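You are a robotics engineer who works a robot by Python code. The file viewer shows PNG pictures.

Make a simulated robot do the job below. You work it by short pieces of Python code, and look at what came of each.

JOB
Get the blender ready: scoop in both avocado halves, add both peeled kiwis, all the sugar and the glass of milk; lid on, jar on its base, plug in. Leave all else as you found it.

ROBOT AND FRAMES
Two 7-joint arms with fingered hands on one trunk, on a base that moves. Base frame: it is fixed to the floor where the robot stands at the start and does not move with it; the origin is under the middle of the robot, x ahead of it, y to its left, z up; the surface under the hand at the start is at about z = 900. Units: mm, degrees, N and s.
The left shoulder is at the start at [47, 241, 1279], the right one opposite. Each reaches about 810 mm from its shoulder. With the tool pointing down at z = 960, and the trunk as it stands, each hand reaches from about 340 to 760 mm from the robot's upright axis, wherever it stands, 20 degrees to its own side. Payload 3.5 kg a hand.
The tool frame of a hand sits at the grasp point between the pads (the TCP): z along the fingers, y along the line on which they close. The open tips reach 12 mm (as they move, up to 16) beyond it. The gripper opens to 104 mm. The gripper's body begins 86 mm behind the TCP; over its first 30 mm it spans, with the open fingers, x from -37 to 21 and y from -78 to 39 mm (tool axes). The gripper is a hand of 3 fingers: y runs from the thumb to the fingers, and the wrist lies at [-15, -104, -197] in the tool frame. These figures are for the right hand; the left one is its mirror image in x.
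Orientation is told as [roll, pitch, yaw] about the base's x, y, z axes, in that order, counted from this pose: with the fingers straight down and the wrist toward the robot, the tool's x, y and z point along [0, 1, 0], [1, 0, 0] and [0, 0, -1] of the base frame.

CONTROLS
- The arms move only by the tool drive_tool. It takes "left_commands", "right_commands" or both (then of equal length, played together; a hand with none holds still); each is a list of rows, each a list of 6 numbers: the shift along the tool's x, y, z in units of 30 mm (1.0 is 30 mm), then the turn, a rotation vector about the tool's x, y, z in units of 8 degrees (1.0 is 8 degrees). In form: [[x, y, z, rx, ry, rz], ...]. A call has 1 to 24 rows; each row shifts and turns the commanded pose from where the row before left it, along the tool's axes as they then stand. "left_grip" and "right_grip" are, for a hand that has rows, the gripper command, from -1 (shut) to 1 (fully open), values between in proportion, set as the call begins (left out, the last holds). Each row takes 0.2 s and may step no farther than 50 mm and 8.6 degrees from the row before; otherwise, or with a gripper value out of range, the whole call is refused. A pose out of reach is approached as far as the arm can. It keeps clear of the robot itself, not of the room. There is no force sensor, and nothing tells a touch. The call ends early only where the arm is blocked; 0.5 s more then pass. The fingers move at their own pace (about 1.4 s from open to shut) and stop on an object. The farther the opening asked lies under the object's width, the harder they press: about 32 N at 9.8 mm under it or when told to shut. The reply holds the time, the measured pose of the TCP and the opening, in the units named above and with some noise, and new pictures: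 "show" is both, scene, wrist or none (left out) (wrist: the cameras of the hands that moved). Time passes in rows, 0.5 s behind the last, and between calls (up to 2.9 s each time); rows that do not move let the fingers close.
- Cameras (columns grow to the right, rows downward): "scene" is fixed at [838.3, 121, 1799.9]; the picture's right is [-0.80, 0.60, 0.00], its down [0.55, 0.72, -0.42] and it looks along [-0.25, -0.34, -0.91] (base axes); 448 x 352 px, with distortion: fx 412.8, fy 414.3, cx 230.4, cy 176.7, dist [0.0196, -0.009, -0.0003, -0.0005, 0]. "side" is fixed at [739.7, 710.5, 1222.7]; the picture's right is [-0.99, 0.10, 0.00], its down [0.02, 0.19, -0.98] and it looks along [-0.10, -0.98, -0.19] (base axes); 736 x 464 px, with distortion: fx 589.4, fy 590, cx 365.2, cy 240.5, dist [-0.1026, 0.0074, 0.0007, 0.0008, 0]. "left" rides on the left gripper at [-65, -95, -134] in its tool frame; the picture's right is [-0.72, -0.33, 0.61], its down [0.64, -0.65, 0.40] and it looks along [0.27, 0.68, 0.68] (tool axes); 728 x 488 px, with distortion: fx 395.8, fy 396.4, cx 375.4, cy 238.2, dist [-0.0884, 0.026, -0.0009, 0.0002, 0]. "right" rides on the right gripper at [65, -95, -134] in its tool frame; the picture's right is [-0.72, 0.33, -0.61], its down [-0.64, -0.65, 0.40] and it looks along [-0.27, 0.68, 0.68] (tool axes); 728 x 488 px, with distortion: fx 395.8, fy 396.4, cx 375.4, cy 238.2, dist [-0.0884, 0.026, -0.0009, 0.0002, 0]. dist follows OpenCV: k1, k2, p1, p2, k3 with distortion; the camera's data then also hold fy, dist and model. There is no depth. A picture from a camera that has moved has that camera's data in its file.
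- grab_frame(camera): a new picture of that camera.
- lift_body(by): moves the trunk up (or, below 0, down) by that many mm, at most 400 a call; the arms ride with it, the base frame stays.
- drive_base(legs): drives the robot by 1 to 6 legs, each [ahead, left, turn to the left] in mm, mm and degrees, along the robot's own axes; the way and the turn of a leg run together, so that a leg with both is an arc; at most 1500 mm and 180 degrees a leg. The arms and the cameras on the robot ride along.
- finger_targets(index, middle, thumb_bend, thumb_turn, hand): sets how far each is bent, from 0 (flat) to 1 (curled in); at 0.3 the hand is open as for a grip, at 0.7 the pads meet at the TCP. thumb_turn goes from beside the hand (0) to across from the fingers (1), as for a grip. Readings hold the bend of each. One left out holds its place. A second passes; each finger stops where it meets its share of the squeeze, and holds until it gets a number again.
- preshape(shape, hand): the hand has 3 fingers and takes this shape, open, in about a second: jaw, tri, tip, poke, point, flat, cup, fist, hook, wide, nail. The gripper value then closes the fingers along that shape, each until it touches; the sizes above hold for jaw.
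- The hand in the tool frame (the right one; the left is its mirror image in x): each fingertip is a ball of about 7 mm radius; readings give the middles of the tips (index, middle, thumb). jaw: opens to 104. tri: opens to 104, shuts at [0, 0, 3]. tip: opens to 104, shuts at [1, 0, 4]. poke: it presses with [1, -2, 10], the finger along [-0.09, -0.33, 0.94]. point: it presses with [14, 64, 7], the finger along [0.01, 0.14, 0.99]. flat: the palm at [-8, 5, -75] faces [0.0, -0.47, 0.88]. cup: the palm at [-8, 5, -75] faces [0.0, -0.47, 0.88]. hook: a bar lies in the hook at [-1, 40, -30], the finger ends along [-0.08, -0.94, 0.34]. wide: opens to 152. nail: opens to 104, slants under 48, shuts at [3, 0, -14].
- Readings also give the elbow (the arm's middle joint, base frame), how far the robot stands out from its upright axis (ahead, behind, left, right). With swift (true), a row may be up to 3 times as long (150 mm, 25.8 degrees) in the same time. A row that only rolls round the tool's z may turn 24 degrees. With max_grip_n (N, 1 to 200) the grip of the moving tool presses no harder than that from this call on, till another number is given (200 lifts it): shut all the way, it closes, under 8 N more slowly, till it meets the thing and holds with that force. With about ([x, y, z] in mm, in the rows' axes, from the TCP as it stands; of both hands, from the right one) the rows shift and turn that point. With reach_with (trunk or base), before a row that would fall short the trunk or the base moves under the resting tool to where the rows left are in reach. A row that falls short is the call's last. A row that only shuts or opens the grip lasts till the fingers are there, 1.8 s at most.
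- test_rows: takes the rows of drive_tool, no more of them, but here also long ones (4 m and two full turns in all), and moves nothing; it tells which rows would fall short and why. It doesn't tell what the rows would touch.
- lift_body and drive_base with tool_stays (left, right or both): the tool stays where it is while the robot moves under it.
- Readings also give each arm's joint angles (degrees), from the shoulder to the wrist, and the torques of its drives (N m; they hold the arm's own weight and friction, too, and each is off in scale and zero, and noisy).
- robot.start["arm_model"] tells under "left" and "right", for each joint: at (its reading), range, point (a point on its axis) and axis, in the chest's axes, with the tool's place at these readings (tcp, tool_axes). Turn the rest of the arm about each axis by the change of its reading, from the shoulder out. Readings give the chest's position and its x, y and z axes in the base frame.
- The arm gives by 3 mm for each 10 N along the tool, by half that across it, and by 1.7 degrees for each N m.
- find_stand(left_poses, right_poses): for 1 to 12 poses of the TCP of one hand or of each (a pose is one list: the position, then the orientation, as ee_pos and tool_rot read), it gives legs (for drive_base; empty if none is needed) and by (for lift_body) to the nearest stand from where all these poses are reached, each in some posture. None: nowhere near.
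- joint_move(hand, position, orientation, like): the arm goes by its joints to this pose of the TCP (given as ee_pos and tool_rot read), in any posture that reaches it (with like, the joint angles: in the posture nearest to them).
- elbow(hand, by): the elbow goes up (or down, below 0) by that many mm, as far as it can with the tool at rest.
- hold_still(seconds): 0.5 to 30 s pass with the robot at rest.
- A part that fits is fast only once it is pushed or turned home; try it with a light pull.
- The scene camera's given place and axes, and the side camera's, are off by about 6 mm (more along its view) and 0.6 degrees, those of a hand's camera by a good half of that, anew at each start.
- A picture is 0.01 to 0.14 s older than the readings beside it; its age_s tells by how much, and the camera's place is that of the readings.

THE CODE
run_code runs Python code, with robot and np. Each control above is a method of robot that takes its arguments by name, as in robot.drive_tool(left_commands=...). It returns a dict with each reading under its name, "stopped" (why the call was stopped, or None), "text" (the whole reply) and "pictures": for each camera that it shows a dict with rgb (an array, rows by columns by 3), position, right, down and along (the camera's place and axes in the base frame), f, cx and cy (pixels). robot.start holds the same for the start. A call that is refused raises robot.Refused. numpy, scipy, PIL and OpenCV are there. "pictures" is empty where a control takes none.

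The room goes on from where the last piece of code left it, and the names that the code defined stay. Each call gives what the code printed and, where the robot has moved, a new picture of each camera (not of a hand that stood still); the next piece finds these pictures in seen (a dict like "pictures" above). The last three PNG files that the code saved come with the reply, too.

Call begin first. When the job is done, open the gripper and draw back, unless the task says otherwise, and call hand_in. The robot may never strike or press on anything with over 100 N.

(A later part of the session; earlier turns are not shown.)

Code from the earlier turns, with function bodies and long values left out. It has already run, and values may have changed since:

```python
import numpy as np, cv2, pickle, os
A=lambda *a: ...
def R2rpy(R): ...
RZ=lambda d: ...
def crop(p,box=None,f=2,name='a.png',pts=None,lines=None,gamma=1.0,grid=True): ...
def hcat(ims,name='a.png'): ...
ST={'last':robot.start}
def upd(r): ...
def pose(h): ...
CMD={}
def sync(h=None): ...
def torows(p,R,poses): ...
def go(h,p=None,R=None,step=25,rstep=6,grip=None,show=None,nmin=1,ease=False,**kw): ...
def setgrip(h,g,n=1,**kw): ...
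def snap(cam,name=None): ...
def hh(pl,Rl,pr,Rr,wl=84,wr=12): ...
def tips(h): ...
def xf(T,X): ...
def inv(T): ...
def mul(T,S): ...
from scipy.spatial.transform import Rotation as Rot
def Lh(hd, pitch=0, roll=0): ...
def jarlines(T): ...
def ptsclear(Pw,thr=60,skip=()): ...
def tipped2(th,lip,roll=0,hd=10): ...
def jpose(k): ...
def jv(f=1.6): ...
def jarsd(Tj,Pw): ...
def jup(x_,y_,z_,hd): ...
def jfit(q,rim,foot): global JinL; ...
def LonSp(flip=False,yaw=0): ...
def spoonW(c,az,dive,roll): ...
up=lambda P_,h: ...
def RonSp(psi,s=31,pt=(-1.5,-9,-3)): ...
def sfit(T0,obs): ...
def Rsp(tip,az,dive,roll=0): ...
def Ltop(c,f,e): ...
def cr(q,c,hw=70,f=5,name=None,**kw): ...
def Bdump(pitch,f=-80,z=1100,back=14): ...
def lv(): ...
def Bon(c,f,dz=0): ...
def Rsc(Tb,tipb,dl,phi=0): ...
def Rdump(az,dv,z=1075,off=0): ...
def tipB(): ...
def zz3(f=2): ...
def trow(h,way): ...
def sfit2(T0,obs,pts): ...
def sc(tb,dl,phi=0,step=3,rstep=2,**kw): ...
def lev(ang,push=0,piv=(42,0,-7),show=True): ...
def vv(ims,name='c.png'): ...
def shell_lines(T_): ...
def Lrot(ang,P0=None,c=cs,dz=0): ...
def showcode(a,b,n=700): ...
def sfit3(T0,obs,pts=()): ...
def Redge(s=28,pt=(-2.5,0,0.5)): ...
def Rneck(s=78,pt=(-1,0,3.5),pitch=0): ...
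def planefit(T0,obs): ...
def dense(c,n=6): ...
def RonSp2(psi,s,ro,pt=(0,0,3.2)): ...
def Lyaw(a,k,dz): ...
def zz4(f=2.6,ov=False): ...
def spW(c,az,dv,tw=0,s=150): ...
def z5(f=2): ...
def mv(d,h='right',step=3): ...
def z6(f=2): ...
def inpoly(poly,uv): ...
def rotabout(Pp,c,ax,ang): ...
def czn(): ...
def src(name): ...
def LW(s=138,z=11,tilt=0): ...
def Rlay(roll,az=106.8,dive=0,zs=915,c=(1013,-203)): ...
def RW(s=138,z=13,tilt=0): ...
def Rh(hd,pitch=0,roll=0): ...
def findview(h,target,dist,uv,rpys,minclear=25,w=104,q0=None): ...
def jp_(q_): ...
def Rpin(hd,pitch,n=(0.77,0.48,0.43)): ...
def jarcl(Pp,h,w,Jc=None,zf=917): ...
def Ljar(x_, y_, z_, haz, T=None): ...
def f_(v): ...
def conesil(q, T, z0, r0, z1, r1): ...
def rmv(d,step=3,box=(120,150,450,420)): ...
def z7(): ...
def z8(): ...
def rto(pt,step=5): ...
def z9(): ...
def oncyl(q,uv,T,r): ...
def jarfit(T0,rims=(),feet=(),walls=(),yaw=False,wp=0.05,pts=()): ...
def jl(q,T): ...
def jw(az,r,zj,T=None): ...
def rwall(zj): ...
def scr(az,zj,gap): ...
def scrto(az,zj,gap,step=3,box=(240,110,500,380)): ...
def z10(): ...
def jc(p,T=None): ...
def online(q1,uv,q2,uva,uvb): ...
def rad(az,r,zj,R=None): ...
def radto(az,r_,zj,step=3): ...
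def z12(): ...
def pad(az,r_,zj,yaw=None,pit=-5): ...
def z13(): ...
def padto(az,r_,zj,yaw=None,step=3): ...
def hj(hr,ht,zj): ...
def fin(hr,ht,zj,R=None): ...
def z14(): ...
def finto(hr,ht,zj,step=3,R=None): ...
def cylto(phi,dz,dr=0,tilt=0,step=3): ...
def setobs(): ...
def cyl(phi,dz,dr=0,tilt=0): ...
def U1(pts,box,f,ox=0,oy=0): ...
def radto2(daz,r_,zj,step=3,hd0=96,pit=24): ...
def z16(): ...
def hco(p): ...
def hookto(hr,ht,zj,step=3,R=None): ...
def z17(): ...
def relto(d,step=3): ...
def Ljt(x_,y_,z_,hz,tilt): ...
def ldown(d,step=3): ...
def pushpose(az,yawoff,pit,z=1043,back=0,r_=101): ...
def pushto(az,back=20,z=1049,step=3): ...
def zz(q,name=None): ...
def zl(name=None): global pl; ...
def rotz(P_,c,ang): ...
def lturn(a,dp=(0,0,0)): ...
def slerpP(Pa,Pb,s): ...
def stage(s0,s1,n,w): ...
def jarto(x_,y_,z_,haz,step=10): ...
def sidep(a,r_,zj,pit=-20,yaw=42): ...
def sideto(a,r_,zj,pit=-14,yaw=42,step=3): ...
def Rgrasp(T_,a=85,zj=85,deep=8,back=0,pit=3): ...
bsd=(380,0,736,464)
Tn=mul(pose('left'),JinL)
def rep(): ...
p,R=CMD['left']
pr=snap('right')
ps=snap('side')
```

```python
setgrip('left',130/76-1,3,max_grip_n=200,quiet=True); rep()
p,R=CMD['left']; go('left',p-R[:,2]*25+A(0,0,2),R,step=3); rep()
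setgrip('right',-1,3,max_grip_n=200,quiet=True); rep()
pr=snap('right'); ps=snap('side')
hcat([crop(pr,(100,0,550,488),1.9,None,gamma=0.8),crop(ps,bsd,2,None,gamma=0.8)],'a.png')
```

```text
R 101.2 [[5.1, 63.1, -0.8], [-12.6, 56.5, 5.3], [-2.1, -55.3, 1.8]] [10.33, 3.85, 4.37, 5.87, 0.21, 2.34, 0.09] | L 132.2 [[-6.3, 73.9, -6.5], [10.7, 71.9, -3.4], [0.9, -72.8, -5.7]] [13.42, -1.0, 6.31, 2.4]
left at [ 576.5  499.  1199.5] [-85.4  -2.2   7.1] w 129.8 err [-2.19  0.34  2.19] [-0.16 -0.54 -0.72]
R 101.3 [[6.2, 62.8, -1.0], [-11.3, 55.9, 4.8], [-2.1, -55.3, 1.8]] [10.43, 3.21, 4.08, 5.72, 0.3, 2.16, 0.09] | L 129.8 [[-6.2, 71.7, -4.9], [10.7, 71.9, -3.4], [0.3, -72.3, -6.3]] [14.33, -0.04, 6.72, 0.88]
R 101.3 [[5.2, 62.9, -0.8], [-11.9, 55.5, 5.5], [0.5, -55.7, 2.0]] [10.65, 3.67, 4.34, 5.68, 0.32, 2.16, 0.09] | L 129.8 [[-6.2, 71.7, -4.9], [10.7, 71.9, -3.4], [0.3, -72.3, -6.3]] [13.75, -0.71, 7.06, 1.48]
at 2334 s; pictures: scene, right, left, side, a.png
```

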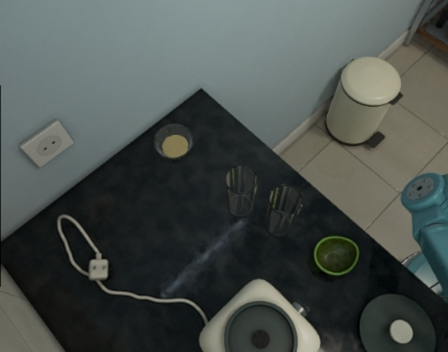

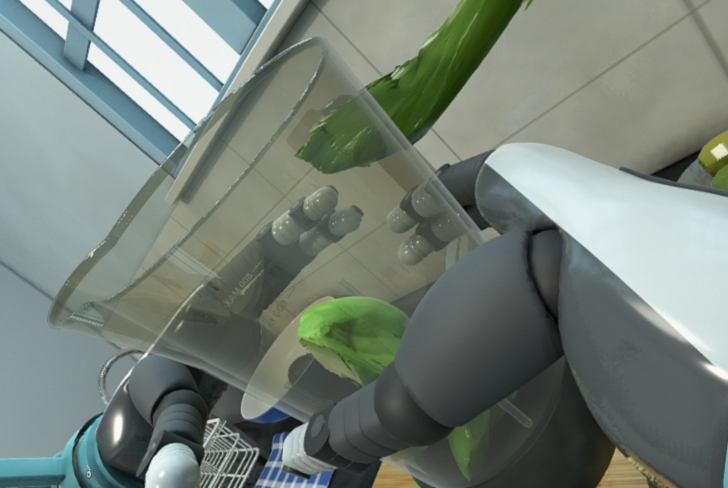

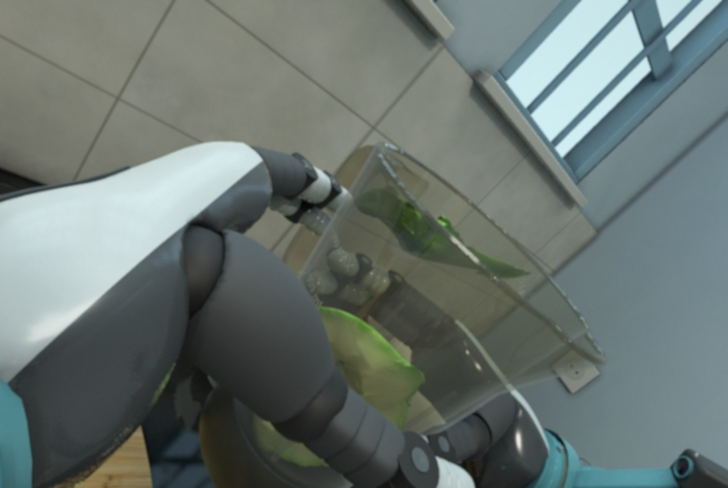

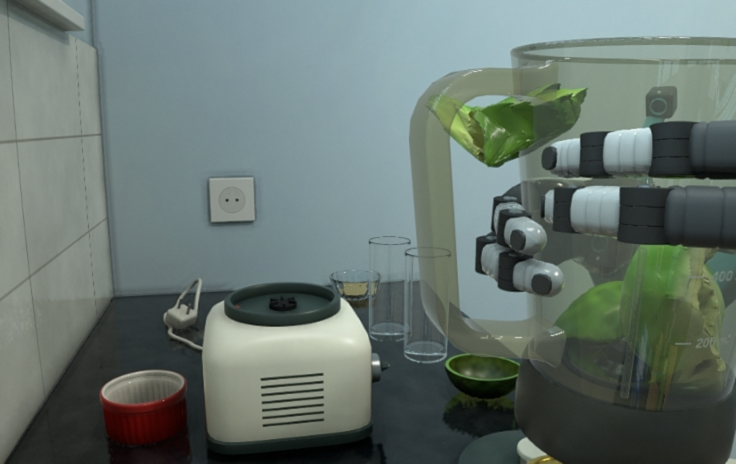

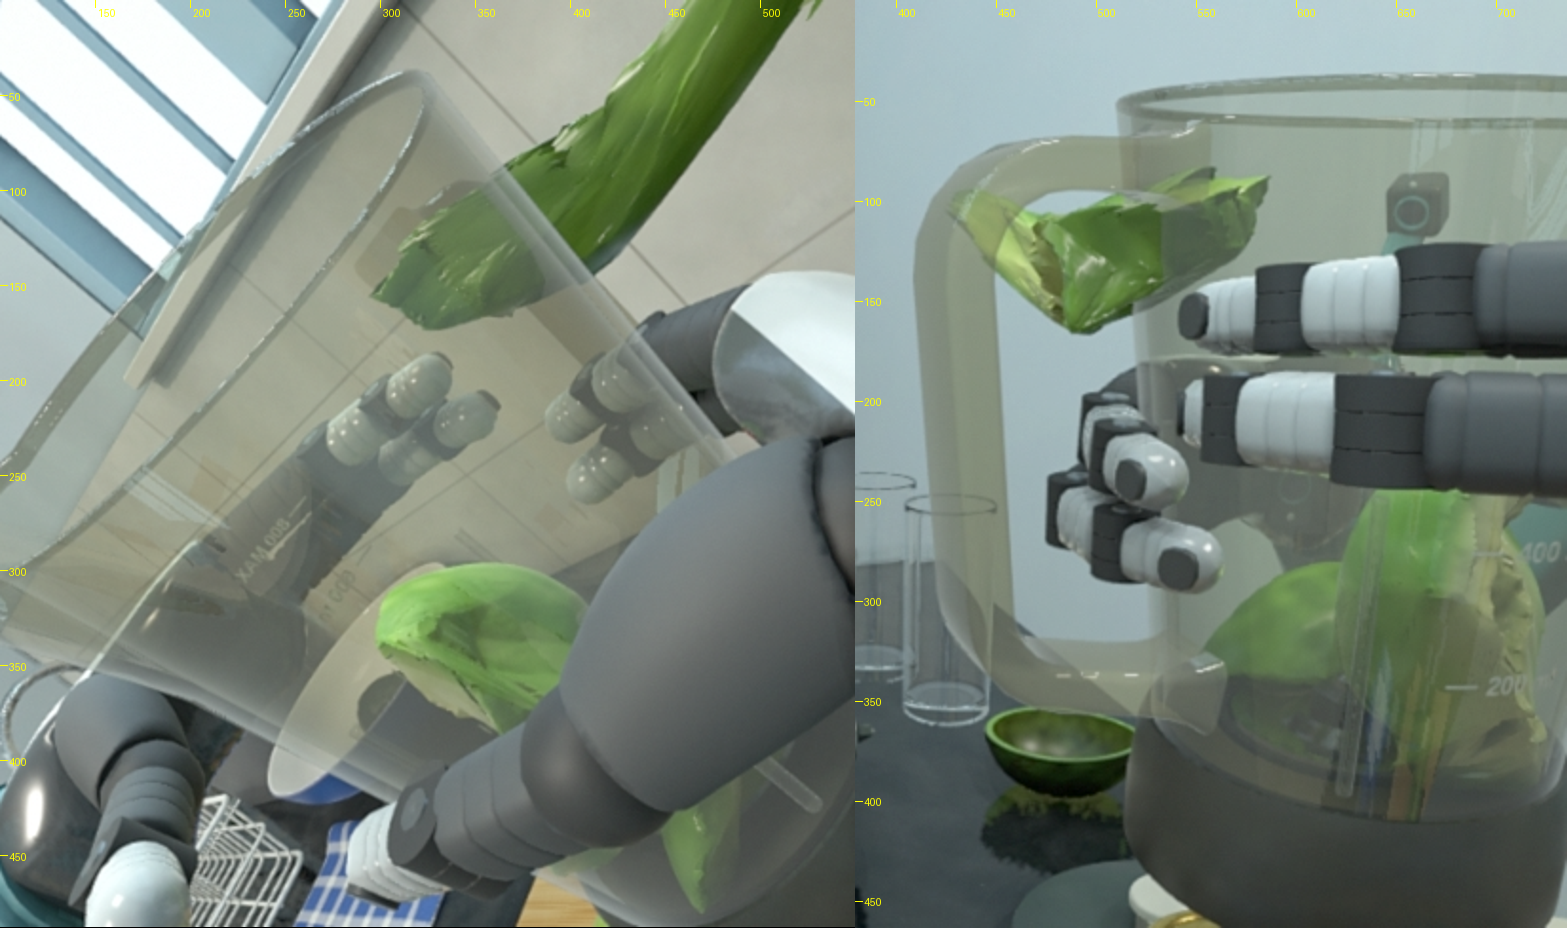

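```python
p,R=CMD['left']; go('left',p-R[:,2]*30+A(0,0,12),R,step=6); rep()
pr=snap('right'); ps=snap('side'); pl=snap('left')
Tg=(Tn[0]+A(3,2,-3),Tn[1])
crop(pr,(0,0,640,488),2,'a.png',gamma=0.8,lines=jarlines(Tg)); crop(ps,bsd,2.5,'b.png',gamma=0.8,lines=jarlines(Tg)); crop(pl,(150,100,650,488),2.5,'c.png',gamma=0.8,lines=jarlines(Tg))
```

```text
left at [ 573.9  530.1 1214.9] [-85.4  -2.2   7. ] w 129.8 err [-0.66  1.84  3.06] [-0.16 -0.54 -0.82]
R 101.4 [[5.2, 62.9, -0.8], [-11.9, 55.5, 5.5], [-1.6, -56.0, 2.0]] [10.46, 3.04, 4.17, 5.77, 0.32, 2.14, 0.05] | L 129.8 [[-6.2, 71.7, -4.9], [10.7, 71.9, -3.4], [0.3, -72.3, -6.3]] [13.33, 0.5, 7.15, 1.08]
at 2336 s; pictures: scene, left, side, a.png, b.png, c.png
```

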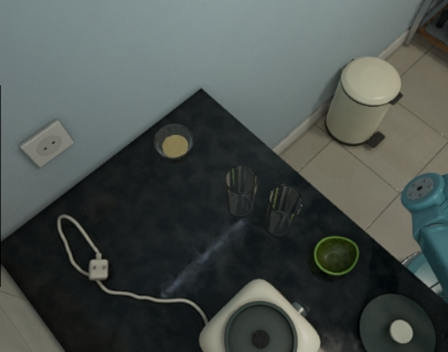

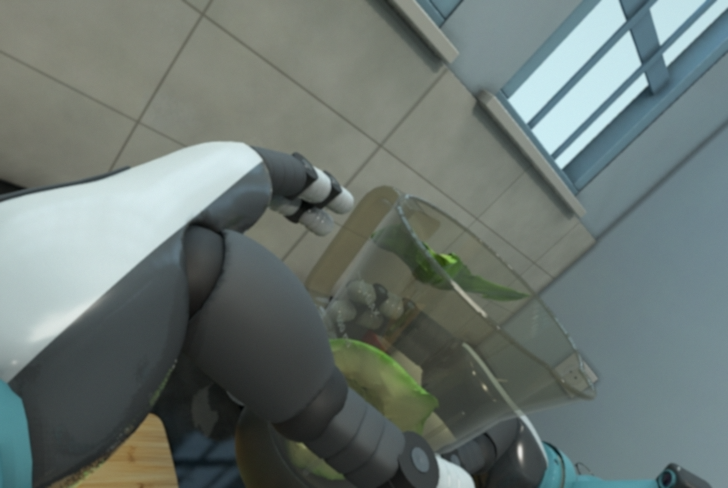

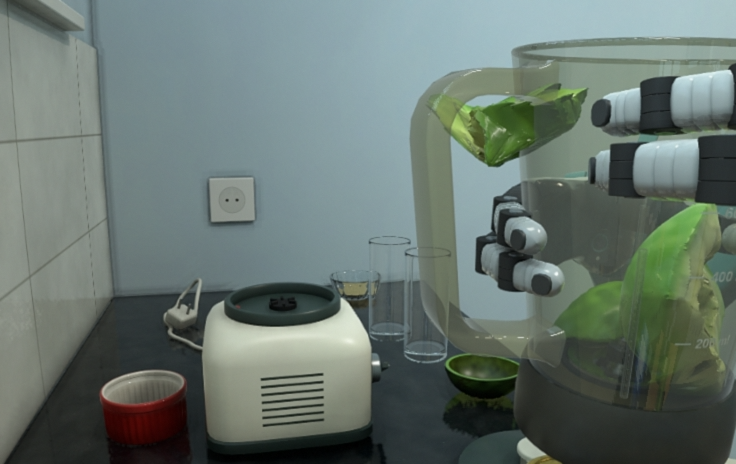

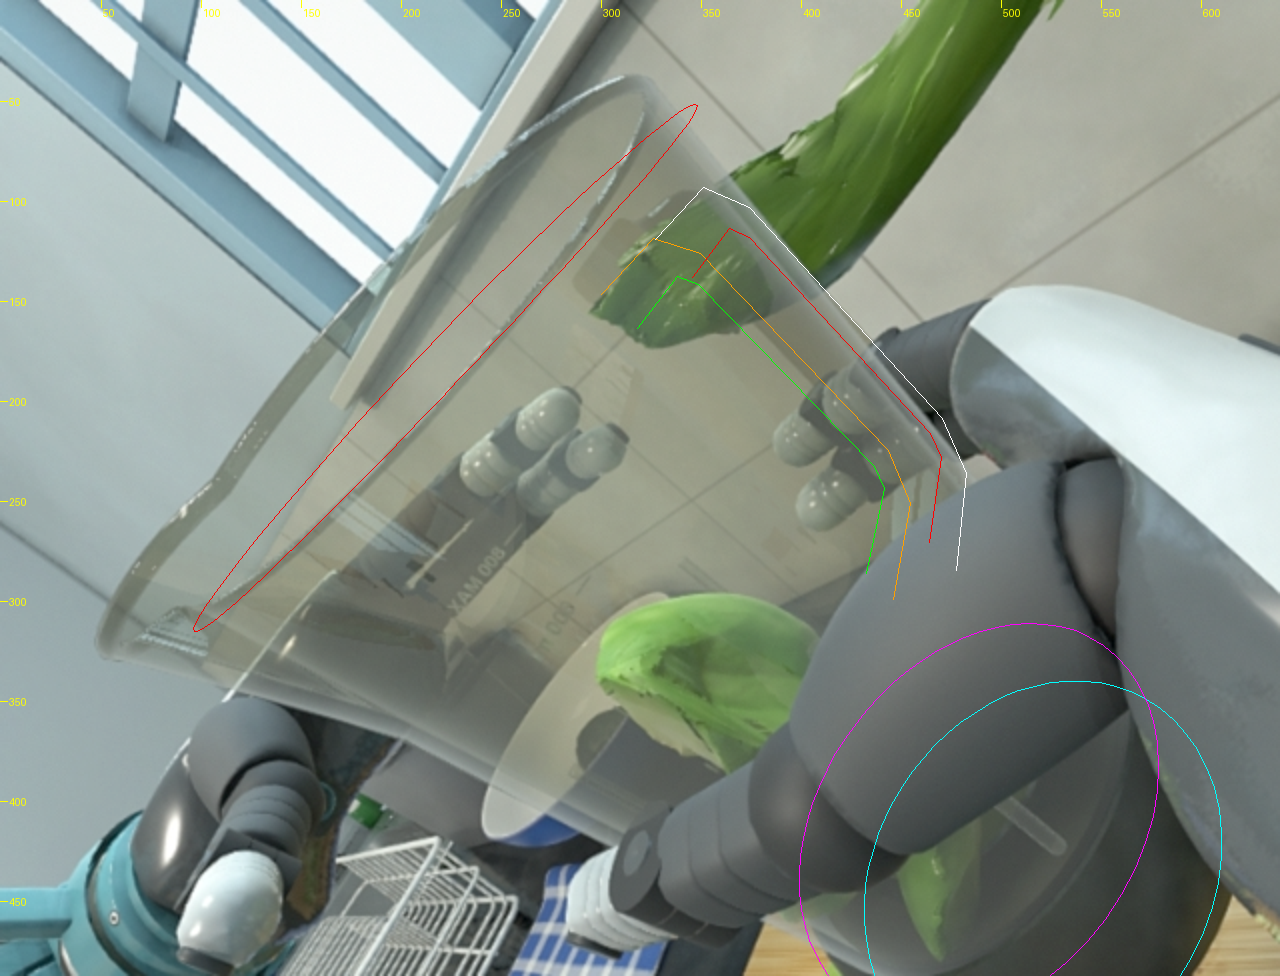

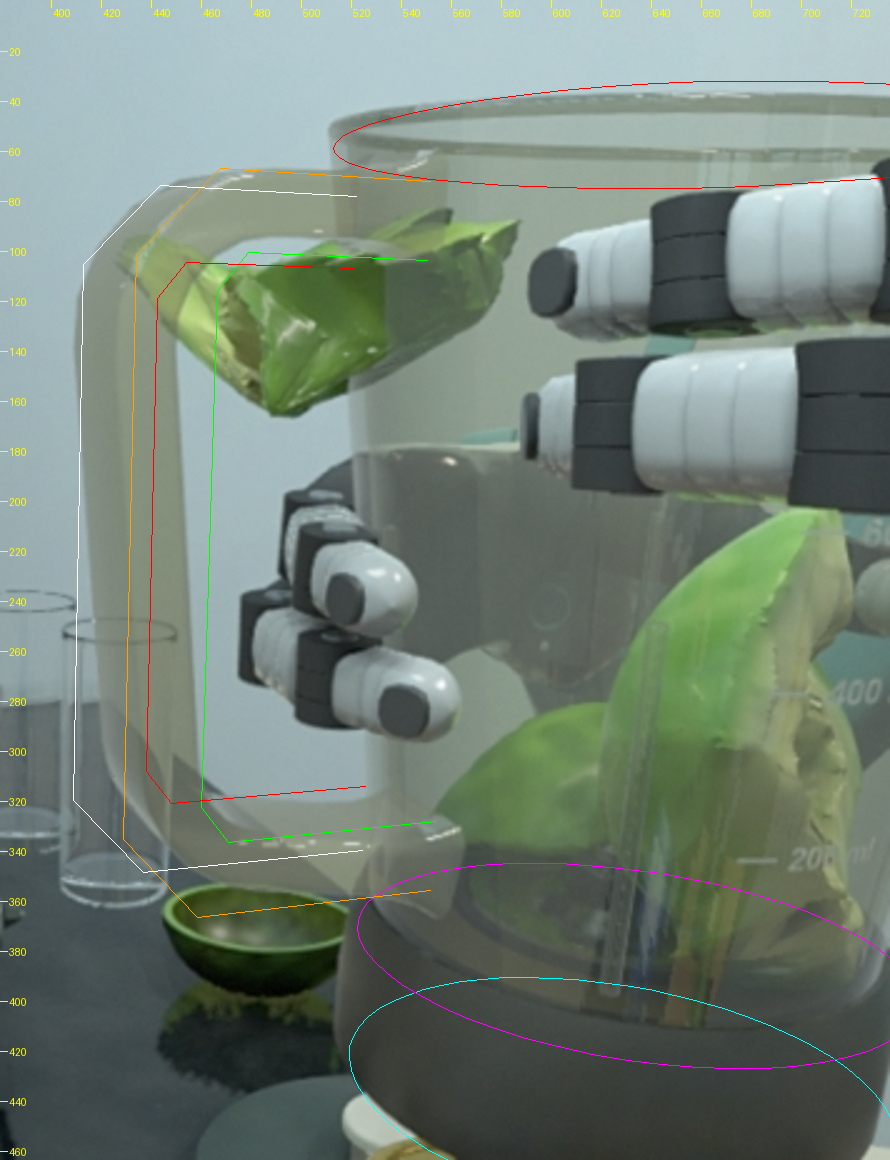

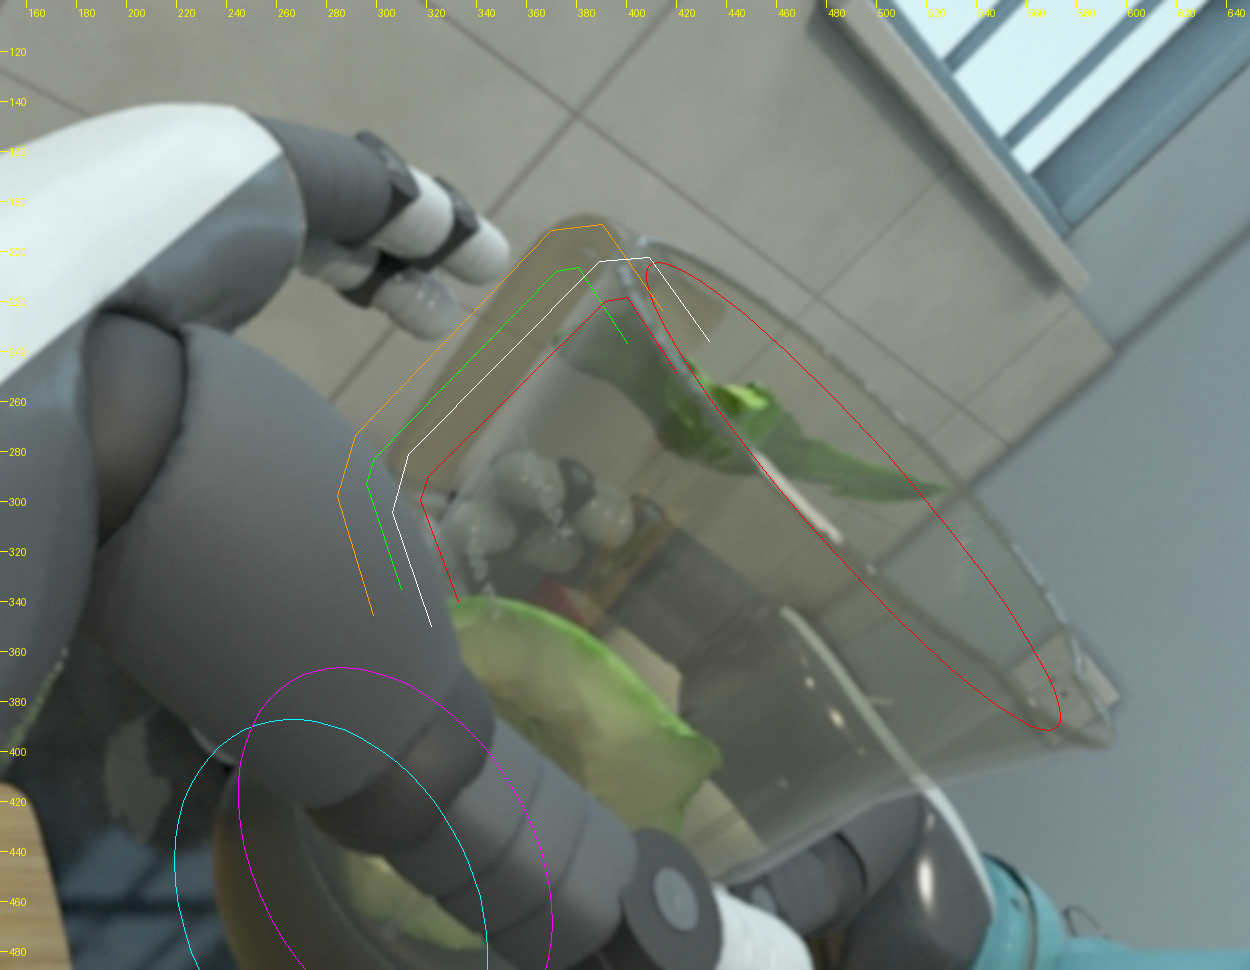

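```python
bl=(150,100,650,488)
rims=[(ps,U1([(332,130),(400,110),(560,98),(720,94),(880,100),(450,145),(620,151),(800,155)],bsd,2.5)),
      (pr,U1([(625,78),(560,110),(480,170),(400,245),(320,335),(640,120),(610,200),(550,282),(440,400),(330,515)],(0,0),2)),
      (pl,U1([(640,240),(740,283),(830,355),(960,485),(1040,590),(622,270),(670,358),(760,460),(840,540),(950,645)],bl,2.5))]
walls=[(ps,U1([(340,250),(352,440),(370,760)],bsd,2.5)),(pr,U1([(740,175),(830,290),(400,738),(590,835)],(0,0),2)),(pl,U1([(560,350),(480,470),(730,878)],bl,2.5))]
feet=[(pr,U1([(1218,930),(1205,960)],(0,0),2)),(ps,U1([(335,1020),(360,1080),(420,1135)],bsd,2.5)),(pl,U1([(212,850),(222,790),(225,930)],bl,2.5))]
Tn=jarfit(Tg,rims,feet,walls,wp=0.05); print(Tn[0],Tn[1][:,2],np.degrees(np.arctan2(-Tn[1][1,0],-Tn[1][0,0])))
JinR=mul(inv(pose('right')),Tn); print(xf(JinR,A(0,0,88)))
def TJ(): return mul(pose('right'),JinR)
def jca(p,T_=None):
    T_=TJ() if T_ is None else T_; q=xf(inv(T_),p)[0]*A(-1,-1,1); return 'a %.0f r %.0f zj %.0f'%(np.degrees(np.arctan2(q[1],q[0])),np.hypot(q[0],q[1]),q[2])
print([jca(t) for t in tips('right')],[jca(t) for t in tips('left')])
crop(pr,(0,0,640,488),1.5,'a.png',gamma=0.8,lines=jarlines(Tn)); crop(ps,bsd,2,'b.png',gamma=0.8,lines=jarlines(Tn)); crop(pl,bl,2,'c.png',gamma=0.8,lines=jarlines(Tn))
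```

```text
[ 1.8  0.1  4.9 -5.   1. ] rms 3.44
[ 590.56  468.37 1078.18] [0.01 0.05 1.  ] 10.245333104410173
[[-2.33  3.75 -9.77]]
['a 3 r 60 zj 97', 'a 11 r 54 zj 80', 'a 163 r 61 zj 88'] ['a 42 r 85 zj 150', 'a 42 r 86 zj 133', 'a 140 r 104 zj 136']
at 2336 s; pictures: a.png, b.png, c.png
```

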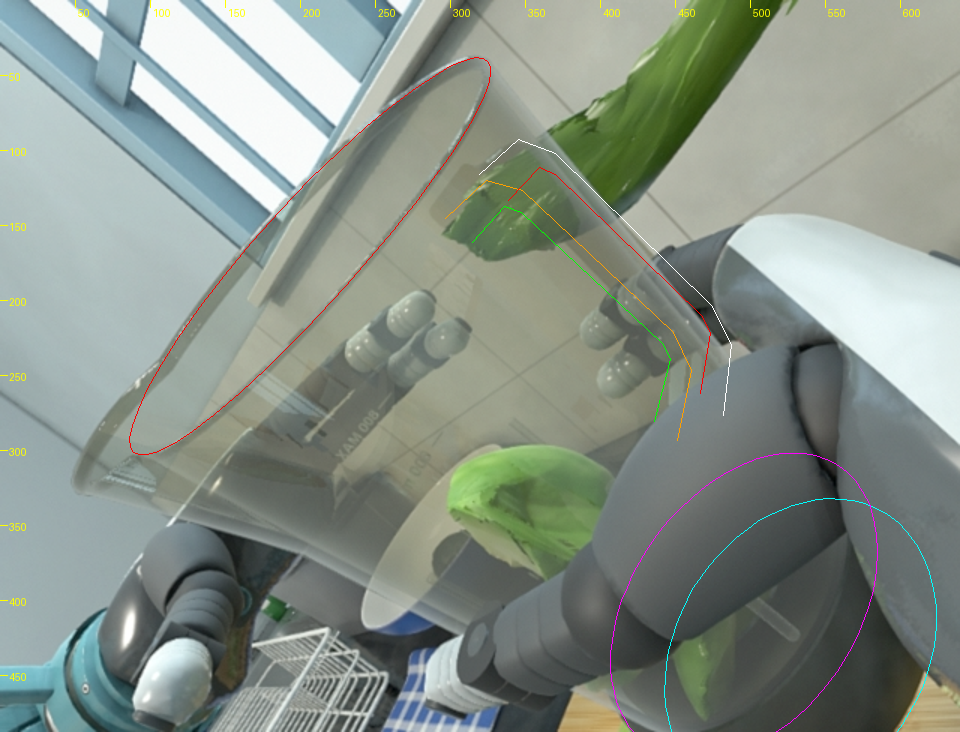

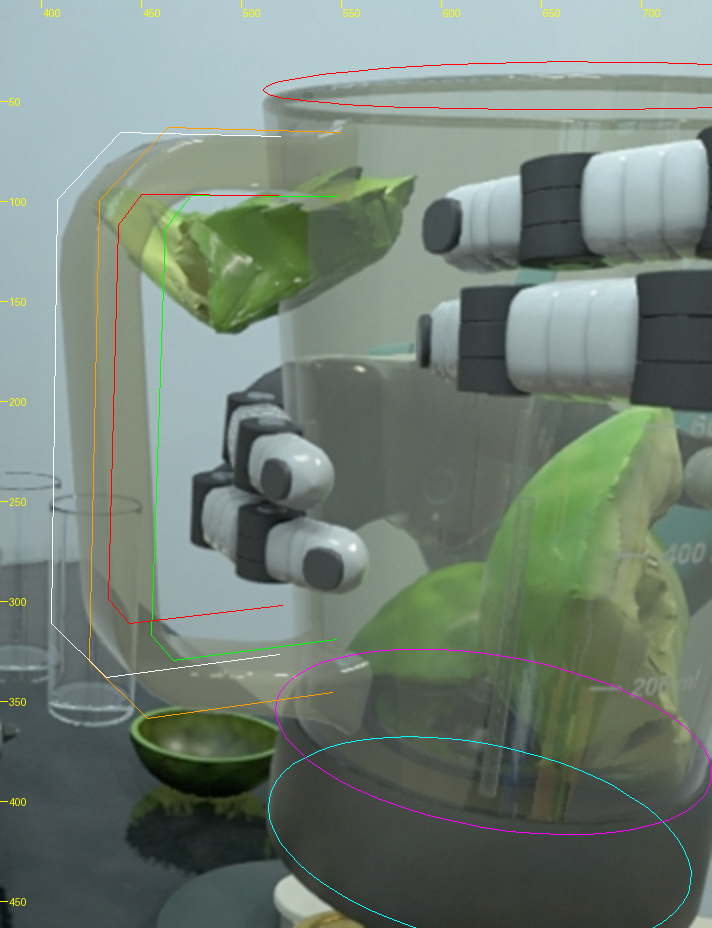

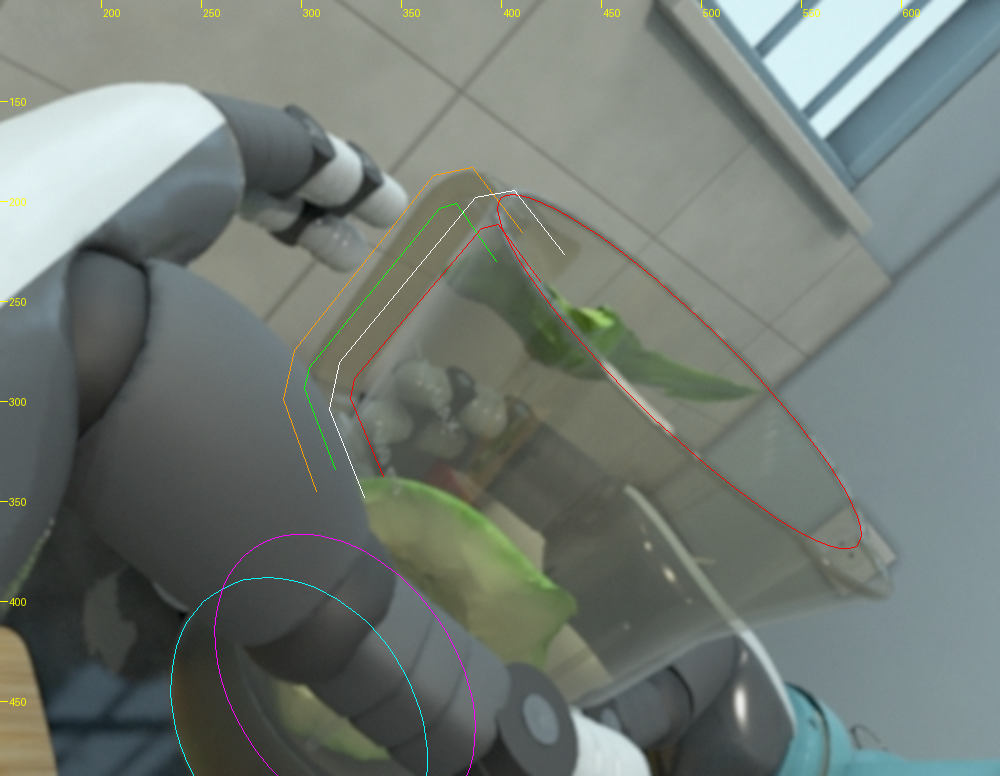

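```python
def play(h,poses,grip=None,show=None,quiet=False,**kw):
    p,R=CMD[h]; r=None
    for i in range(0,len(poses),24):
        ch=poses[i:i+24]; a={h+'_commands':torows(p,R,ch)}
        if grip is not None and i==0: a[h+'_grip']=float(grip)
        if show and i+24>=len(poses): a['show']=show
        a.update(kw); r=upd(robot.drive_tool(**a)); p,R=ch[-1]; CMD[h]=(p,R)
        pm,Rm=pose(h); e=pm-p; er=np.degrees(Rot.from_matrix(Rm@R.T).as_rotvec())
        short=[t for t in r['text'].split('\n') if 'reach' in t or 'short' in t]
        if r['stopped'] or short:
            print('!! stopped/short',r['stopped'],short,e,er); sync(h); r['bad']=True; return r
        if np.linalg.norm(e)>15 or np.linalg.norm(er)>8:
            print('!! deflected',e,er); r['bad']=True
            if i+24<len(poses): CMD[h]=(p,R); return r
    if not quiet: print(h,'at',pm,A(r[h+'_tool_rot']),'w',r[h+'_gripper_width'],'err',e,er)
    return r
TJfix=TJ(); ITL=A(-6,72,-5); offL=pose('left')[0]-CMD['left'][0]; offLR=pose('left')[1]@CMD['left'][1].T
def lsw(a,r_,zj,yo=0):
    Rj=TJfix[1]@RZ(180+a); R=Rj@Lh(-90+yo,0); return (TJfix[0]+Rj@A(r_,0,zj)-R@ITL,R)
ww=[lsw(a,69,140) for a in (30,15,0,-15,-28)]
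for P_ in ww: print(P_[0].round(),R2rpy(P_[1]).round(),hh(*P_,*CMD['right'],130,104))
print(trow('left',ww))
def lto(a,r_,zj,yo=0,step=2.5):
    P_=lsw(a,r_,zj,yo); go('left',P_[0]-offL,offLR.T@P_[1],step=step,rstep=2.5,quiet=True); r=ST['last']
    print('L',r['left_joint torques'],'R',r['right_joint torques'],'Ldev',(pose('left')[0]-P_[0]).round(1),'tips',[jca(t) for t in tips('left')[:2]],'Rft',r['right_fingertips'])
    q=snap('side'); q2=snap('right'); q3=snap('left')
    return crop(q,(400,40,640,260),2.6,None,gamma=0.8,grid=False),crop(q2,(250,30,500,280),2.4,None,gamma=0.8,grid=False),crop(q3,(280,100,540,320),2.4,None,gamma=0.8,grid=False)
def show3(*ks):
    for i,n in enumerate('abc'): hcat([k[i] for k in ks],n+'.png')
m0=lto(30,72,140,step=6); m1=lto(17,69,140); show3(m0,m1)
```

```text
[ 593.  470. 1212.] [-92.   2.  40.] (18, 'hand8', 'hand8')
[ 591.  470. 1212.] [-92.   2.  25.] (15, 'hand8', 'hand8')
[ 590.  470. 1212.] [-93.   1.  10.] (13, 'hand7', 'hand8')
[ 589.  471. 1212.] [-93.   0.  -5.] (11, 'hand6', 'hand8')
[ 588.  471. 1212.] [-93.  -0. -18.] (8, 'hand6', 'hand8')
every row is in reach
left fingertips at the last pose, as now bent (base frame): [[655.0, 454.0, 1220.0], [655.0, 453.0, 1203.0], [519.0, 501.0, 1212.0]]
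L [11.65, -2.97, 5.24, 2.48, -0.72, 0.46, -0.12] R [10.57, 3.23, 3.69, 6.12, 0.42, 2.09, 0.02] Ldev [-2.  -1.3 -1.3] tips ['a 31 r 69 zj 139', 'a 29 r 70 zj 122'] Rft [[4.5, 61.7, -0.1], [-11.9, 55.5, 5.5], [-1.6, -56.0, 2.0]]
L [11.85, -2.45, 4.94, 3.23, -0.44, 1.0, -0.18] R [10.08, 3.27, 3.51, 6.14, 0.35, 2.07, 0.0] Ldev [-1.9 -1.8  0. ] tips ['a 18 r 68 zj 139', 'a 16 r 68 zj 121'] Rft [[4.5, 61.7, -0.1], [-11.9, 55.5, 5.5], [-1.6, -56.0, 2.0]]
at 2341 s; pictures: scene, left, side, a.png, b.png, c.png
```

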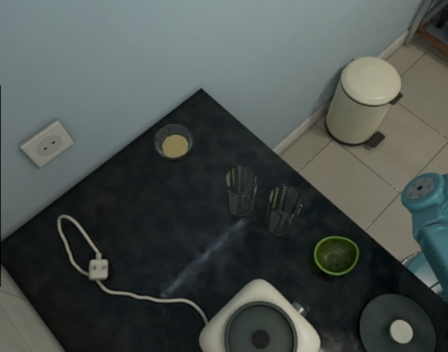

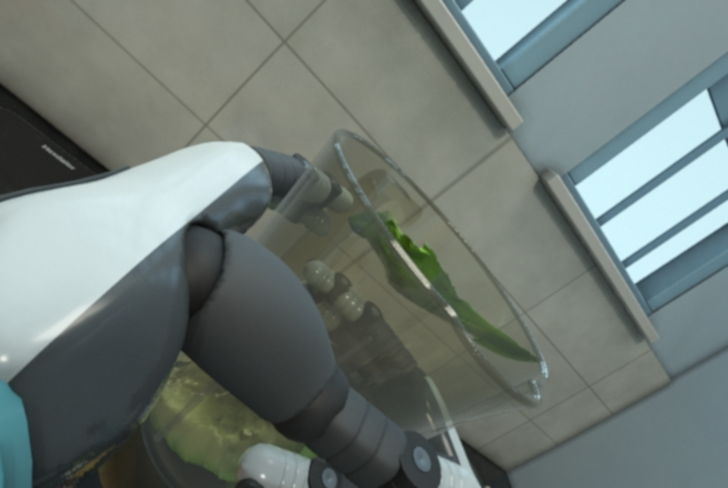

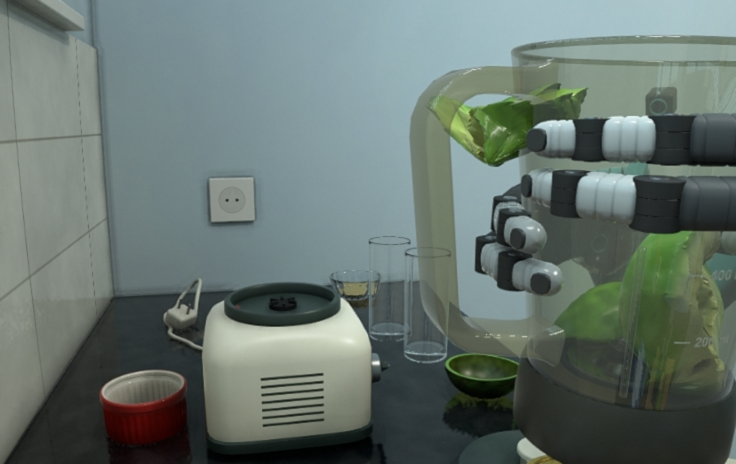

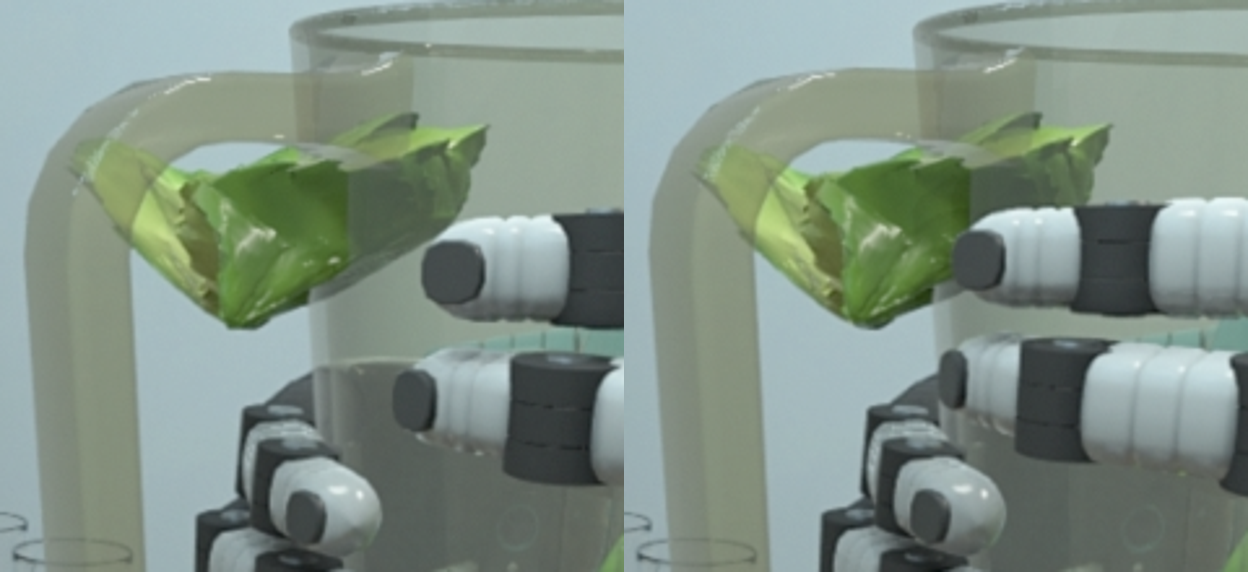

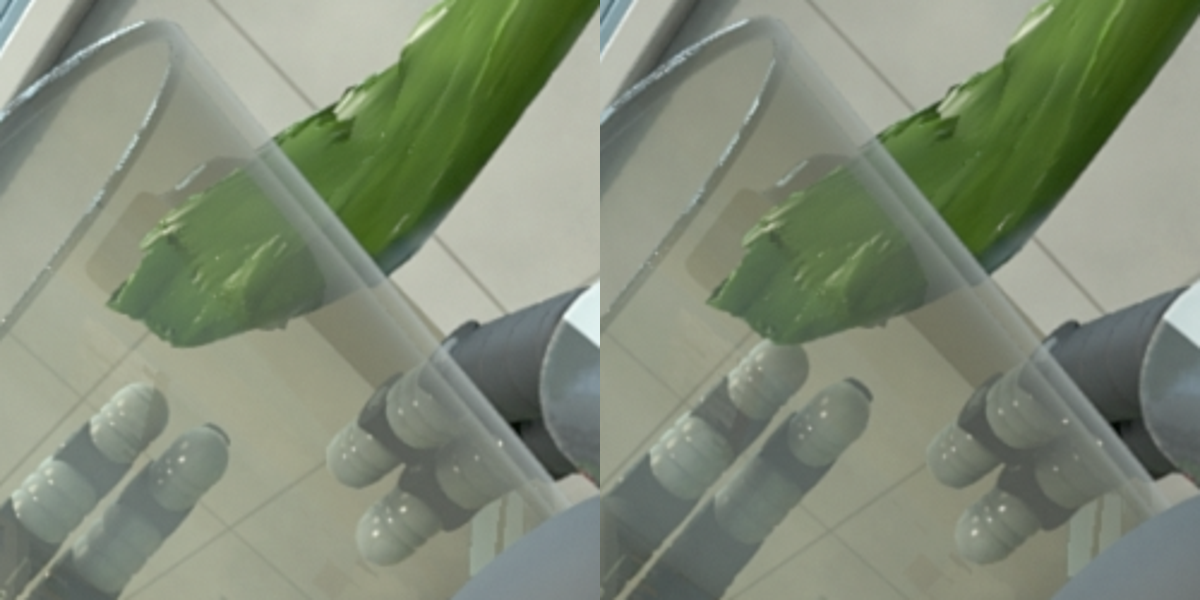

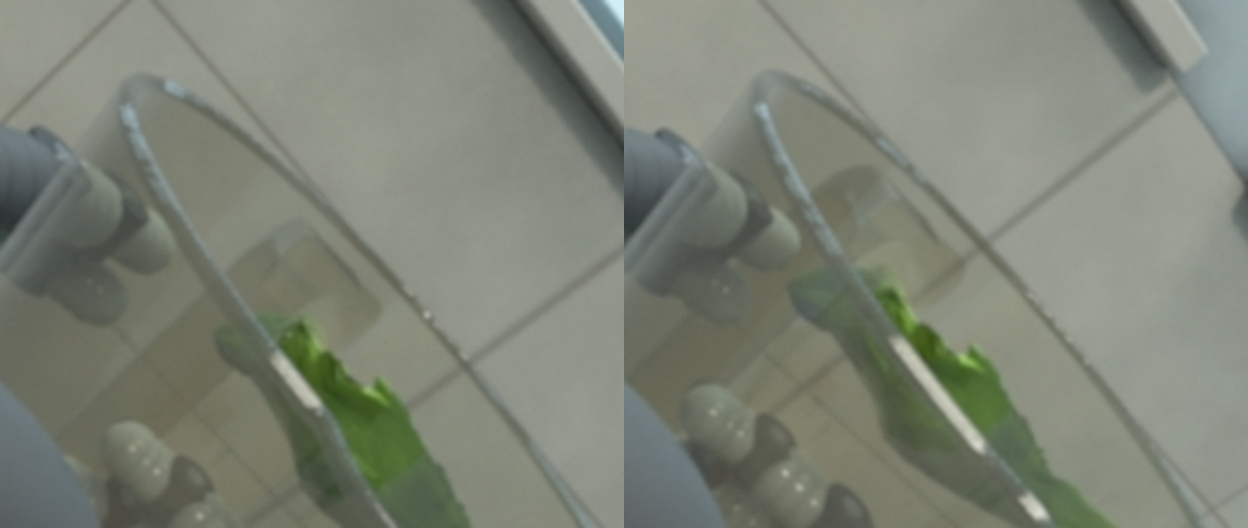

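```python
m2=lto(13,71,144.5); m3=lto(4,71,144.5); m4=lto(-5,71,144.5); show3(m2,m3,m4)
```

```text
L [13.65, -1.18, 6.31, 2.67, -0.55, 0.58, -0.08] R [10.32, 3.82, 3.31, 5.85, 0.4, 1.87, -0.02] Ldev [-3.  -1.2 -2.1] tips ['a 13 r 66 zj 142', 'a 12 r 68 zj 126'] Rft [[4.5, 61.7, -0.1], [-11.9, 55.5, 5.5], [-1.6, -56.0, 2.0]]
L [13.88, -0.76, 6.23, 2.41, -0.33, 0.44, -0.09] R [9.86, 3.13, 3.5, 7.02, 0.59, 2.15, -0.05] Ldev [-1.5 -1.7 -1.5] tips ['a 4 r 69 zj 144', 'a 2 r 69 zj 126'] Rft [[5.6, 63.1, -0.8], [-11.9, 55.5, 5.5], [-2.7, -55.8, 2.2]]
L [14.52, -3.13, 5.99, 2.42, -0.02, 1.03, -0.14] R [10.0, 3.15, 2.67, 6.58, 0.5, 2.01, -0.09] Ldev [-0.1 -0.1 -1.9] tips ['a -2 r 71 zj 141', 'a -4 r 71 zj 124'] Rft [[5.6, 63.1, -0.8], [-11.9, 55.5, 5.5], [-2.7, -55.8, 2.2]]
at 2344 s; pictures: scene, left, side, a.png, b.png, c.png
```

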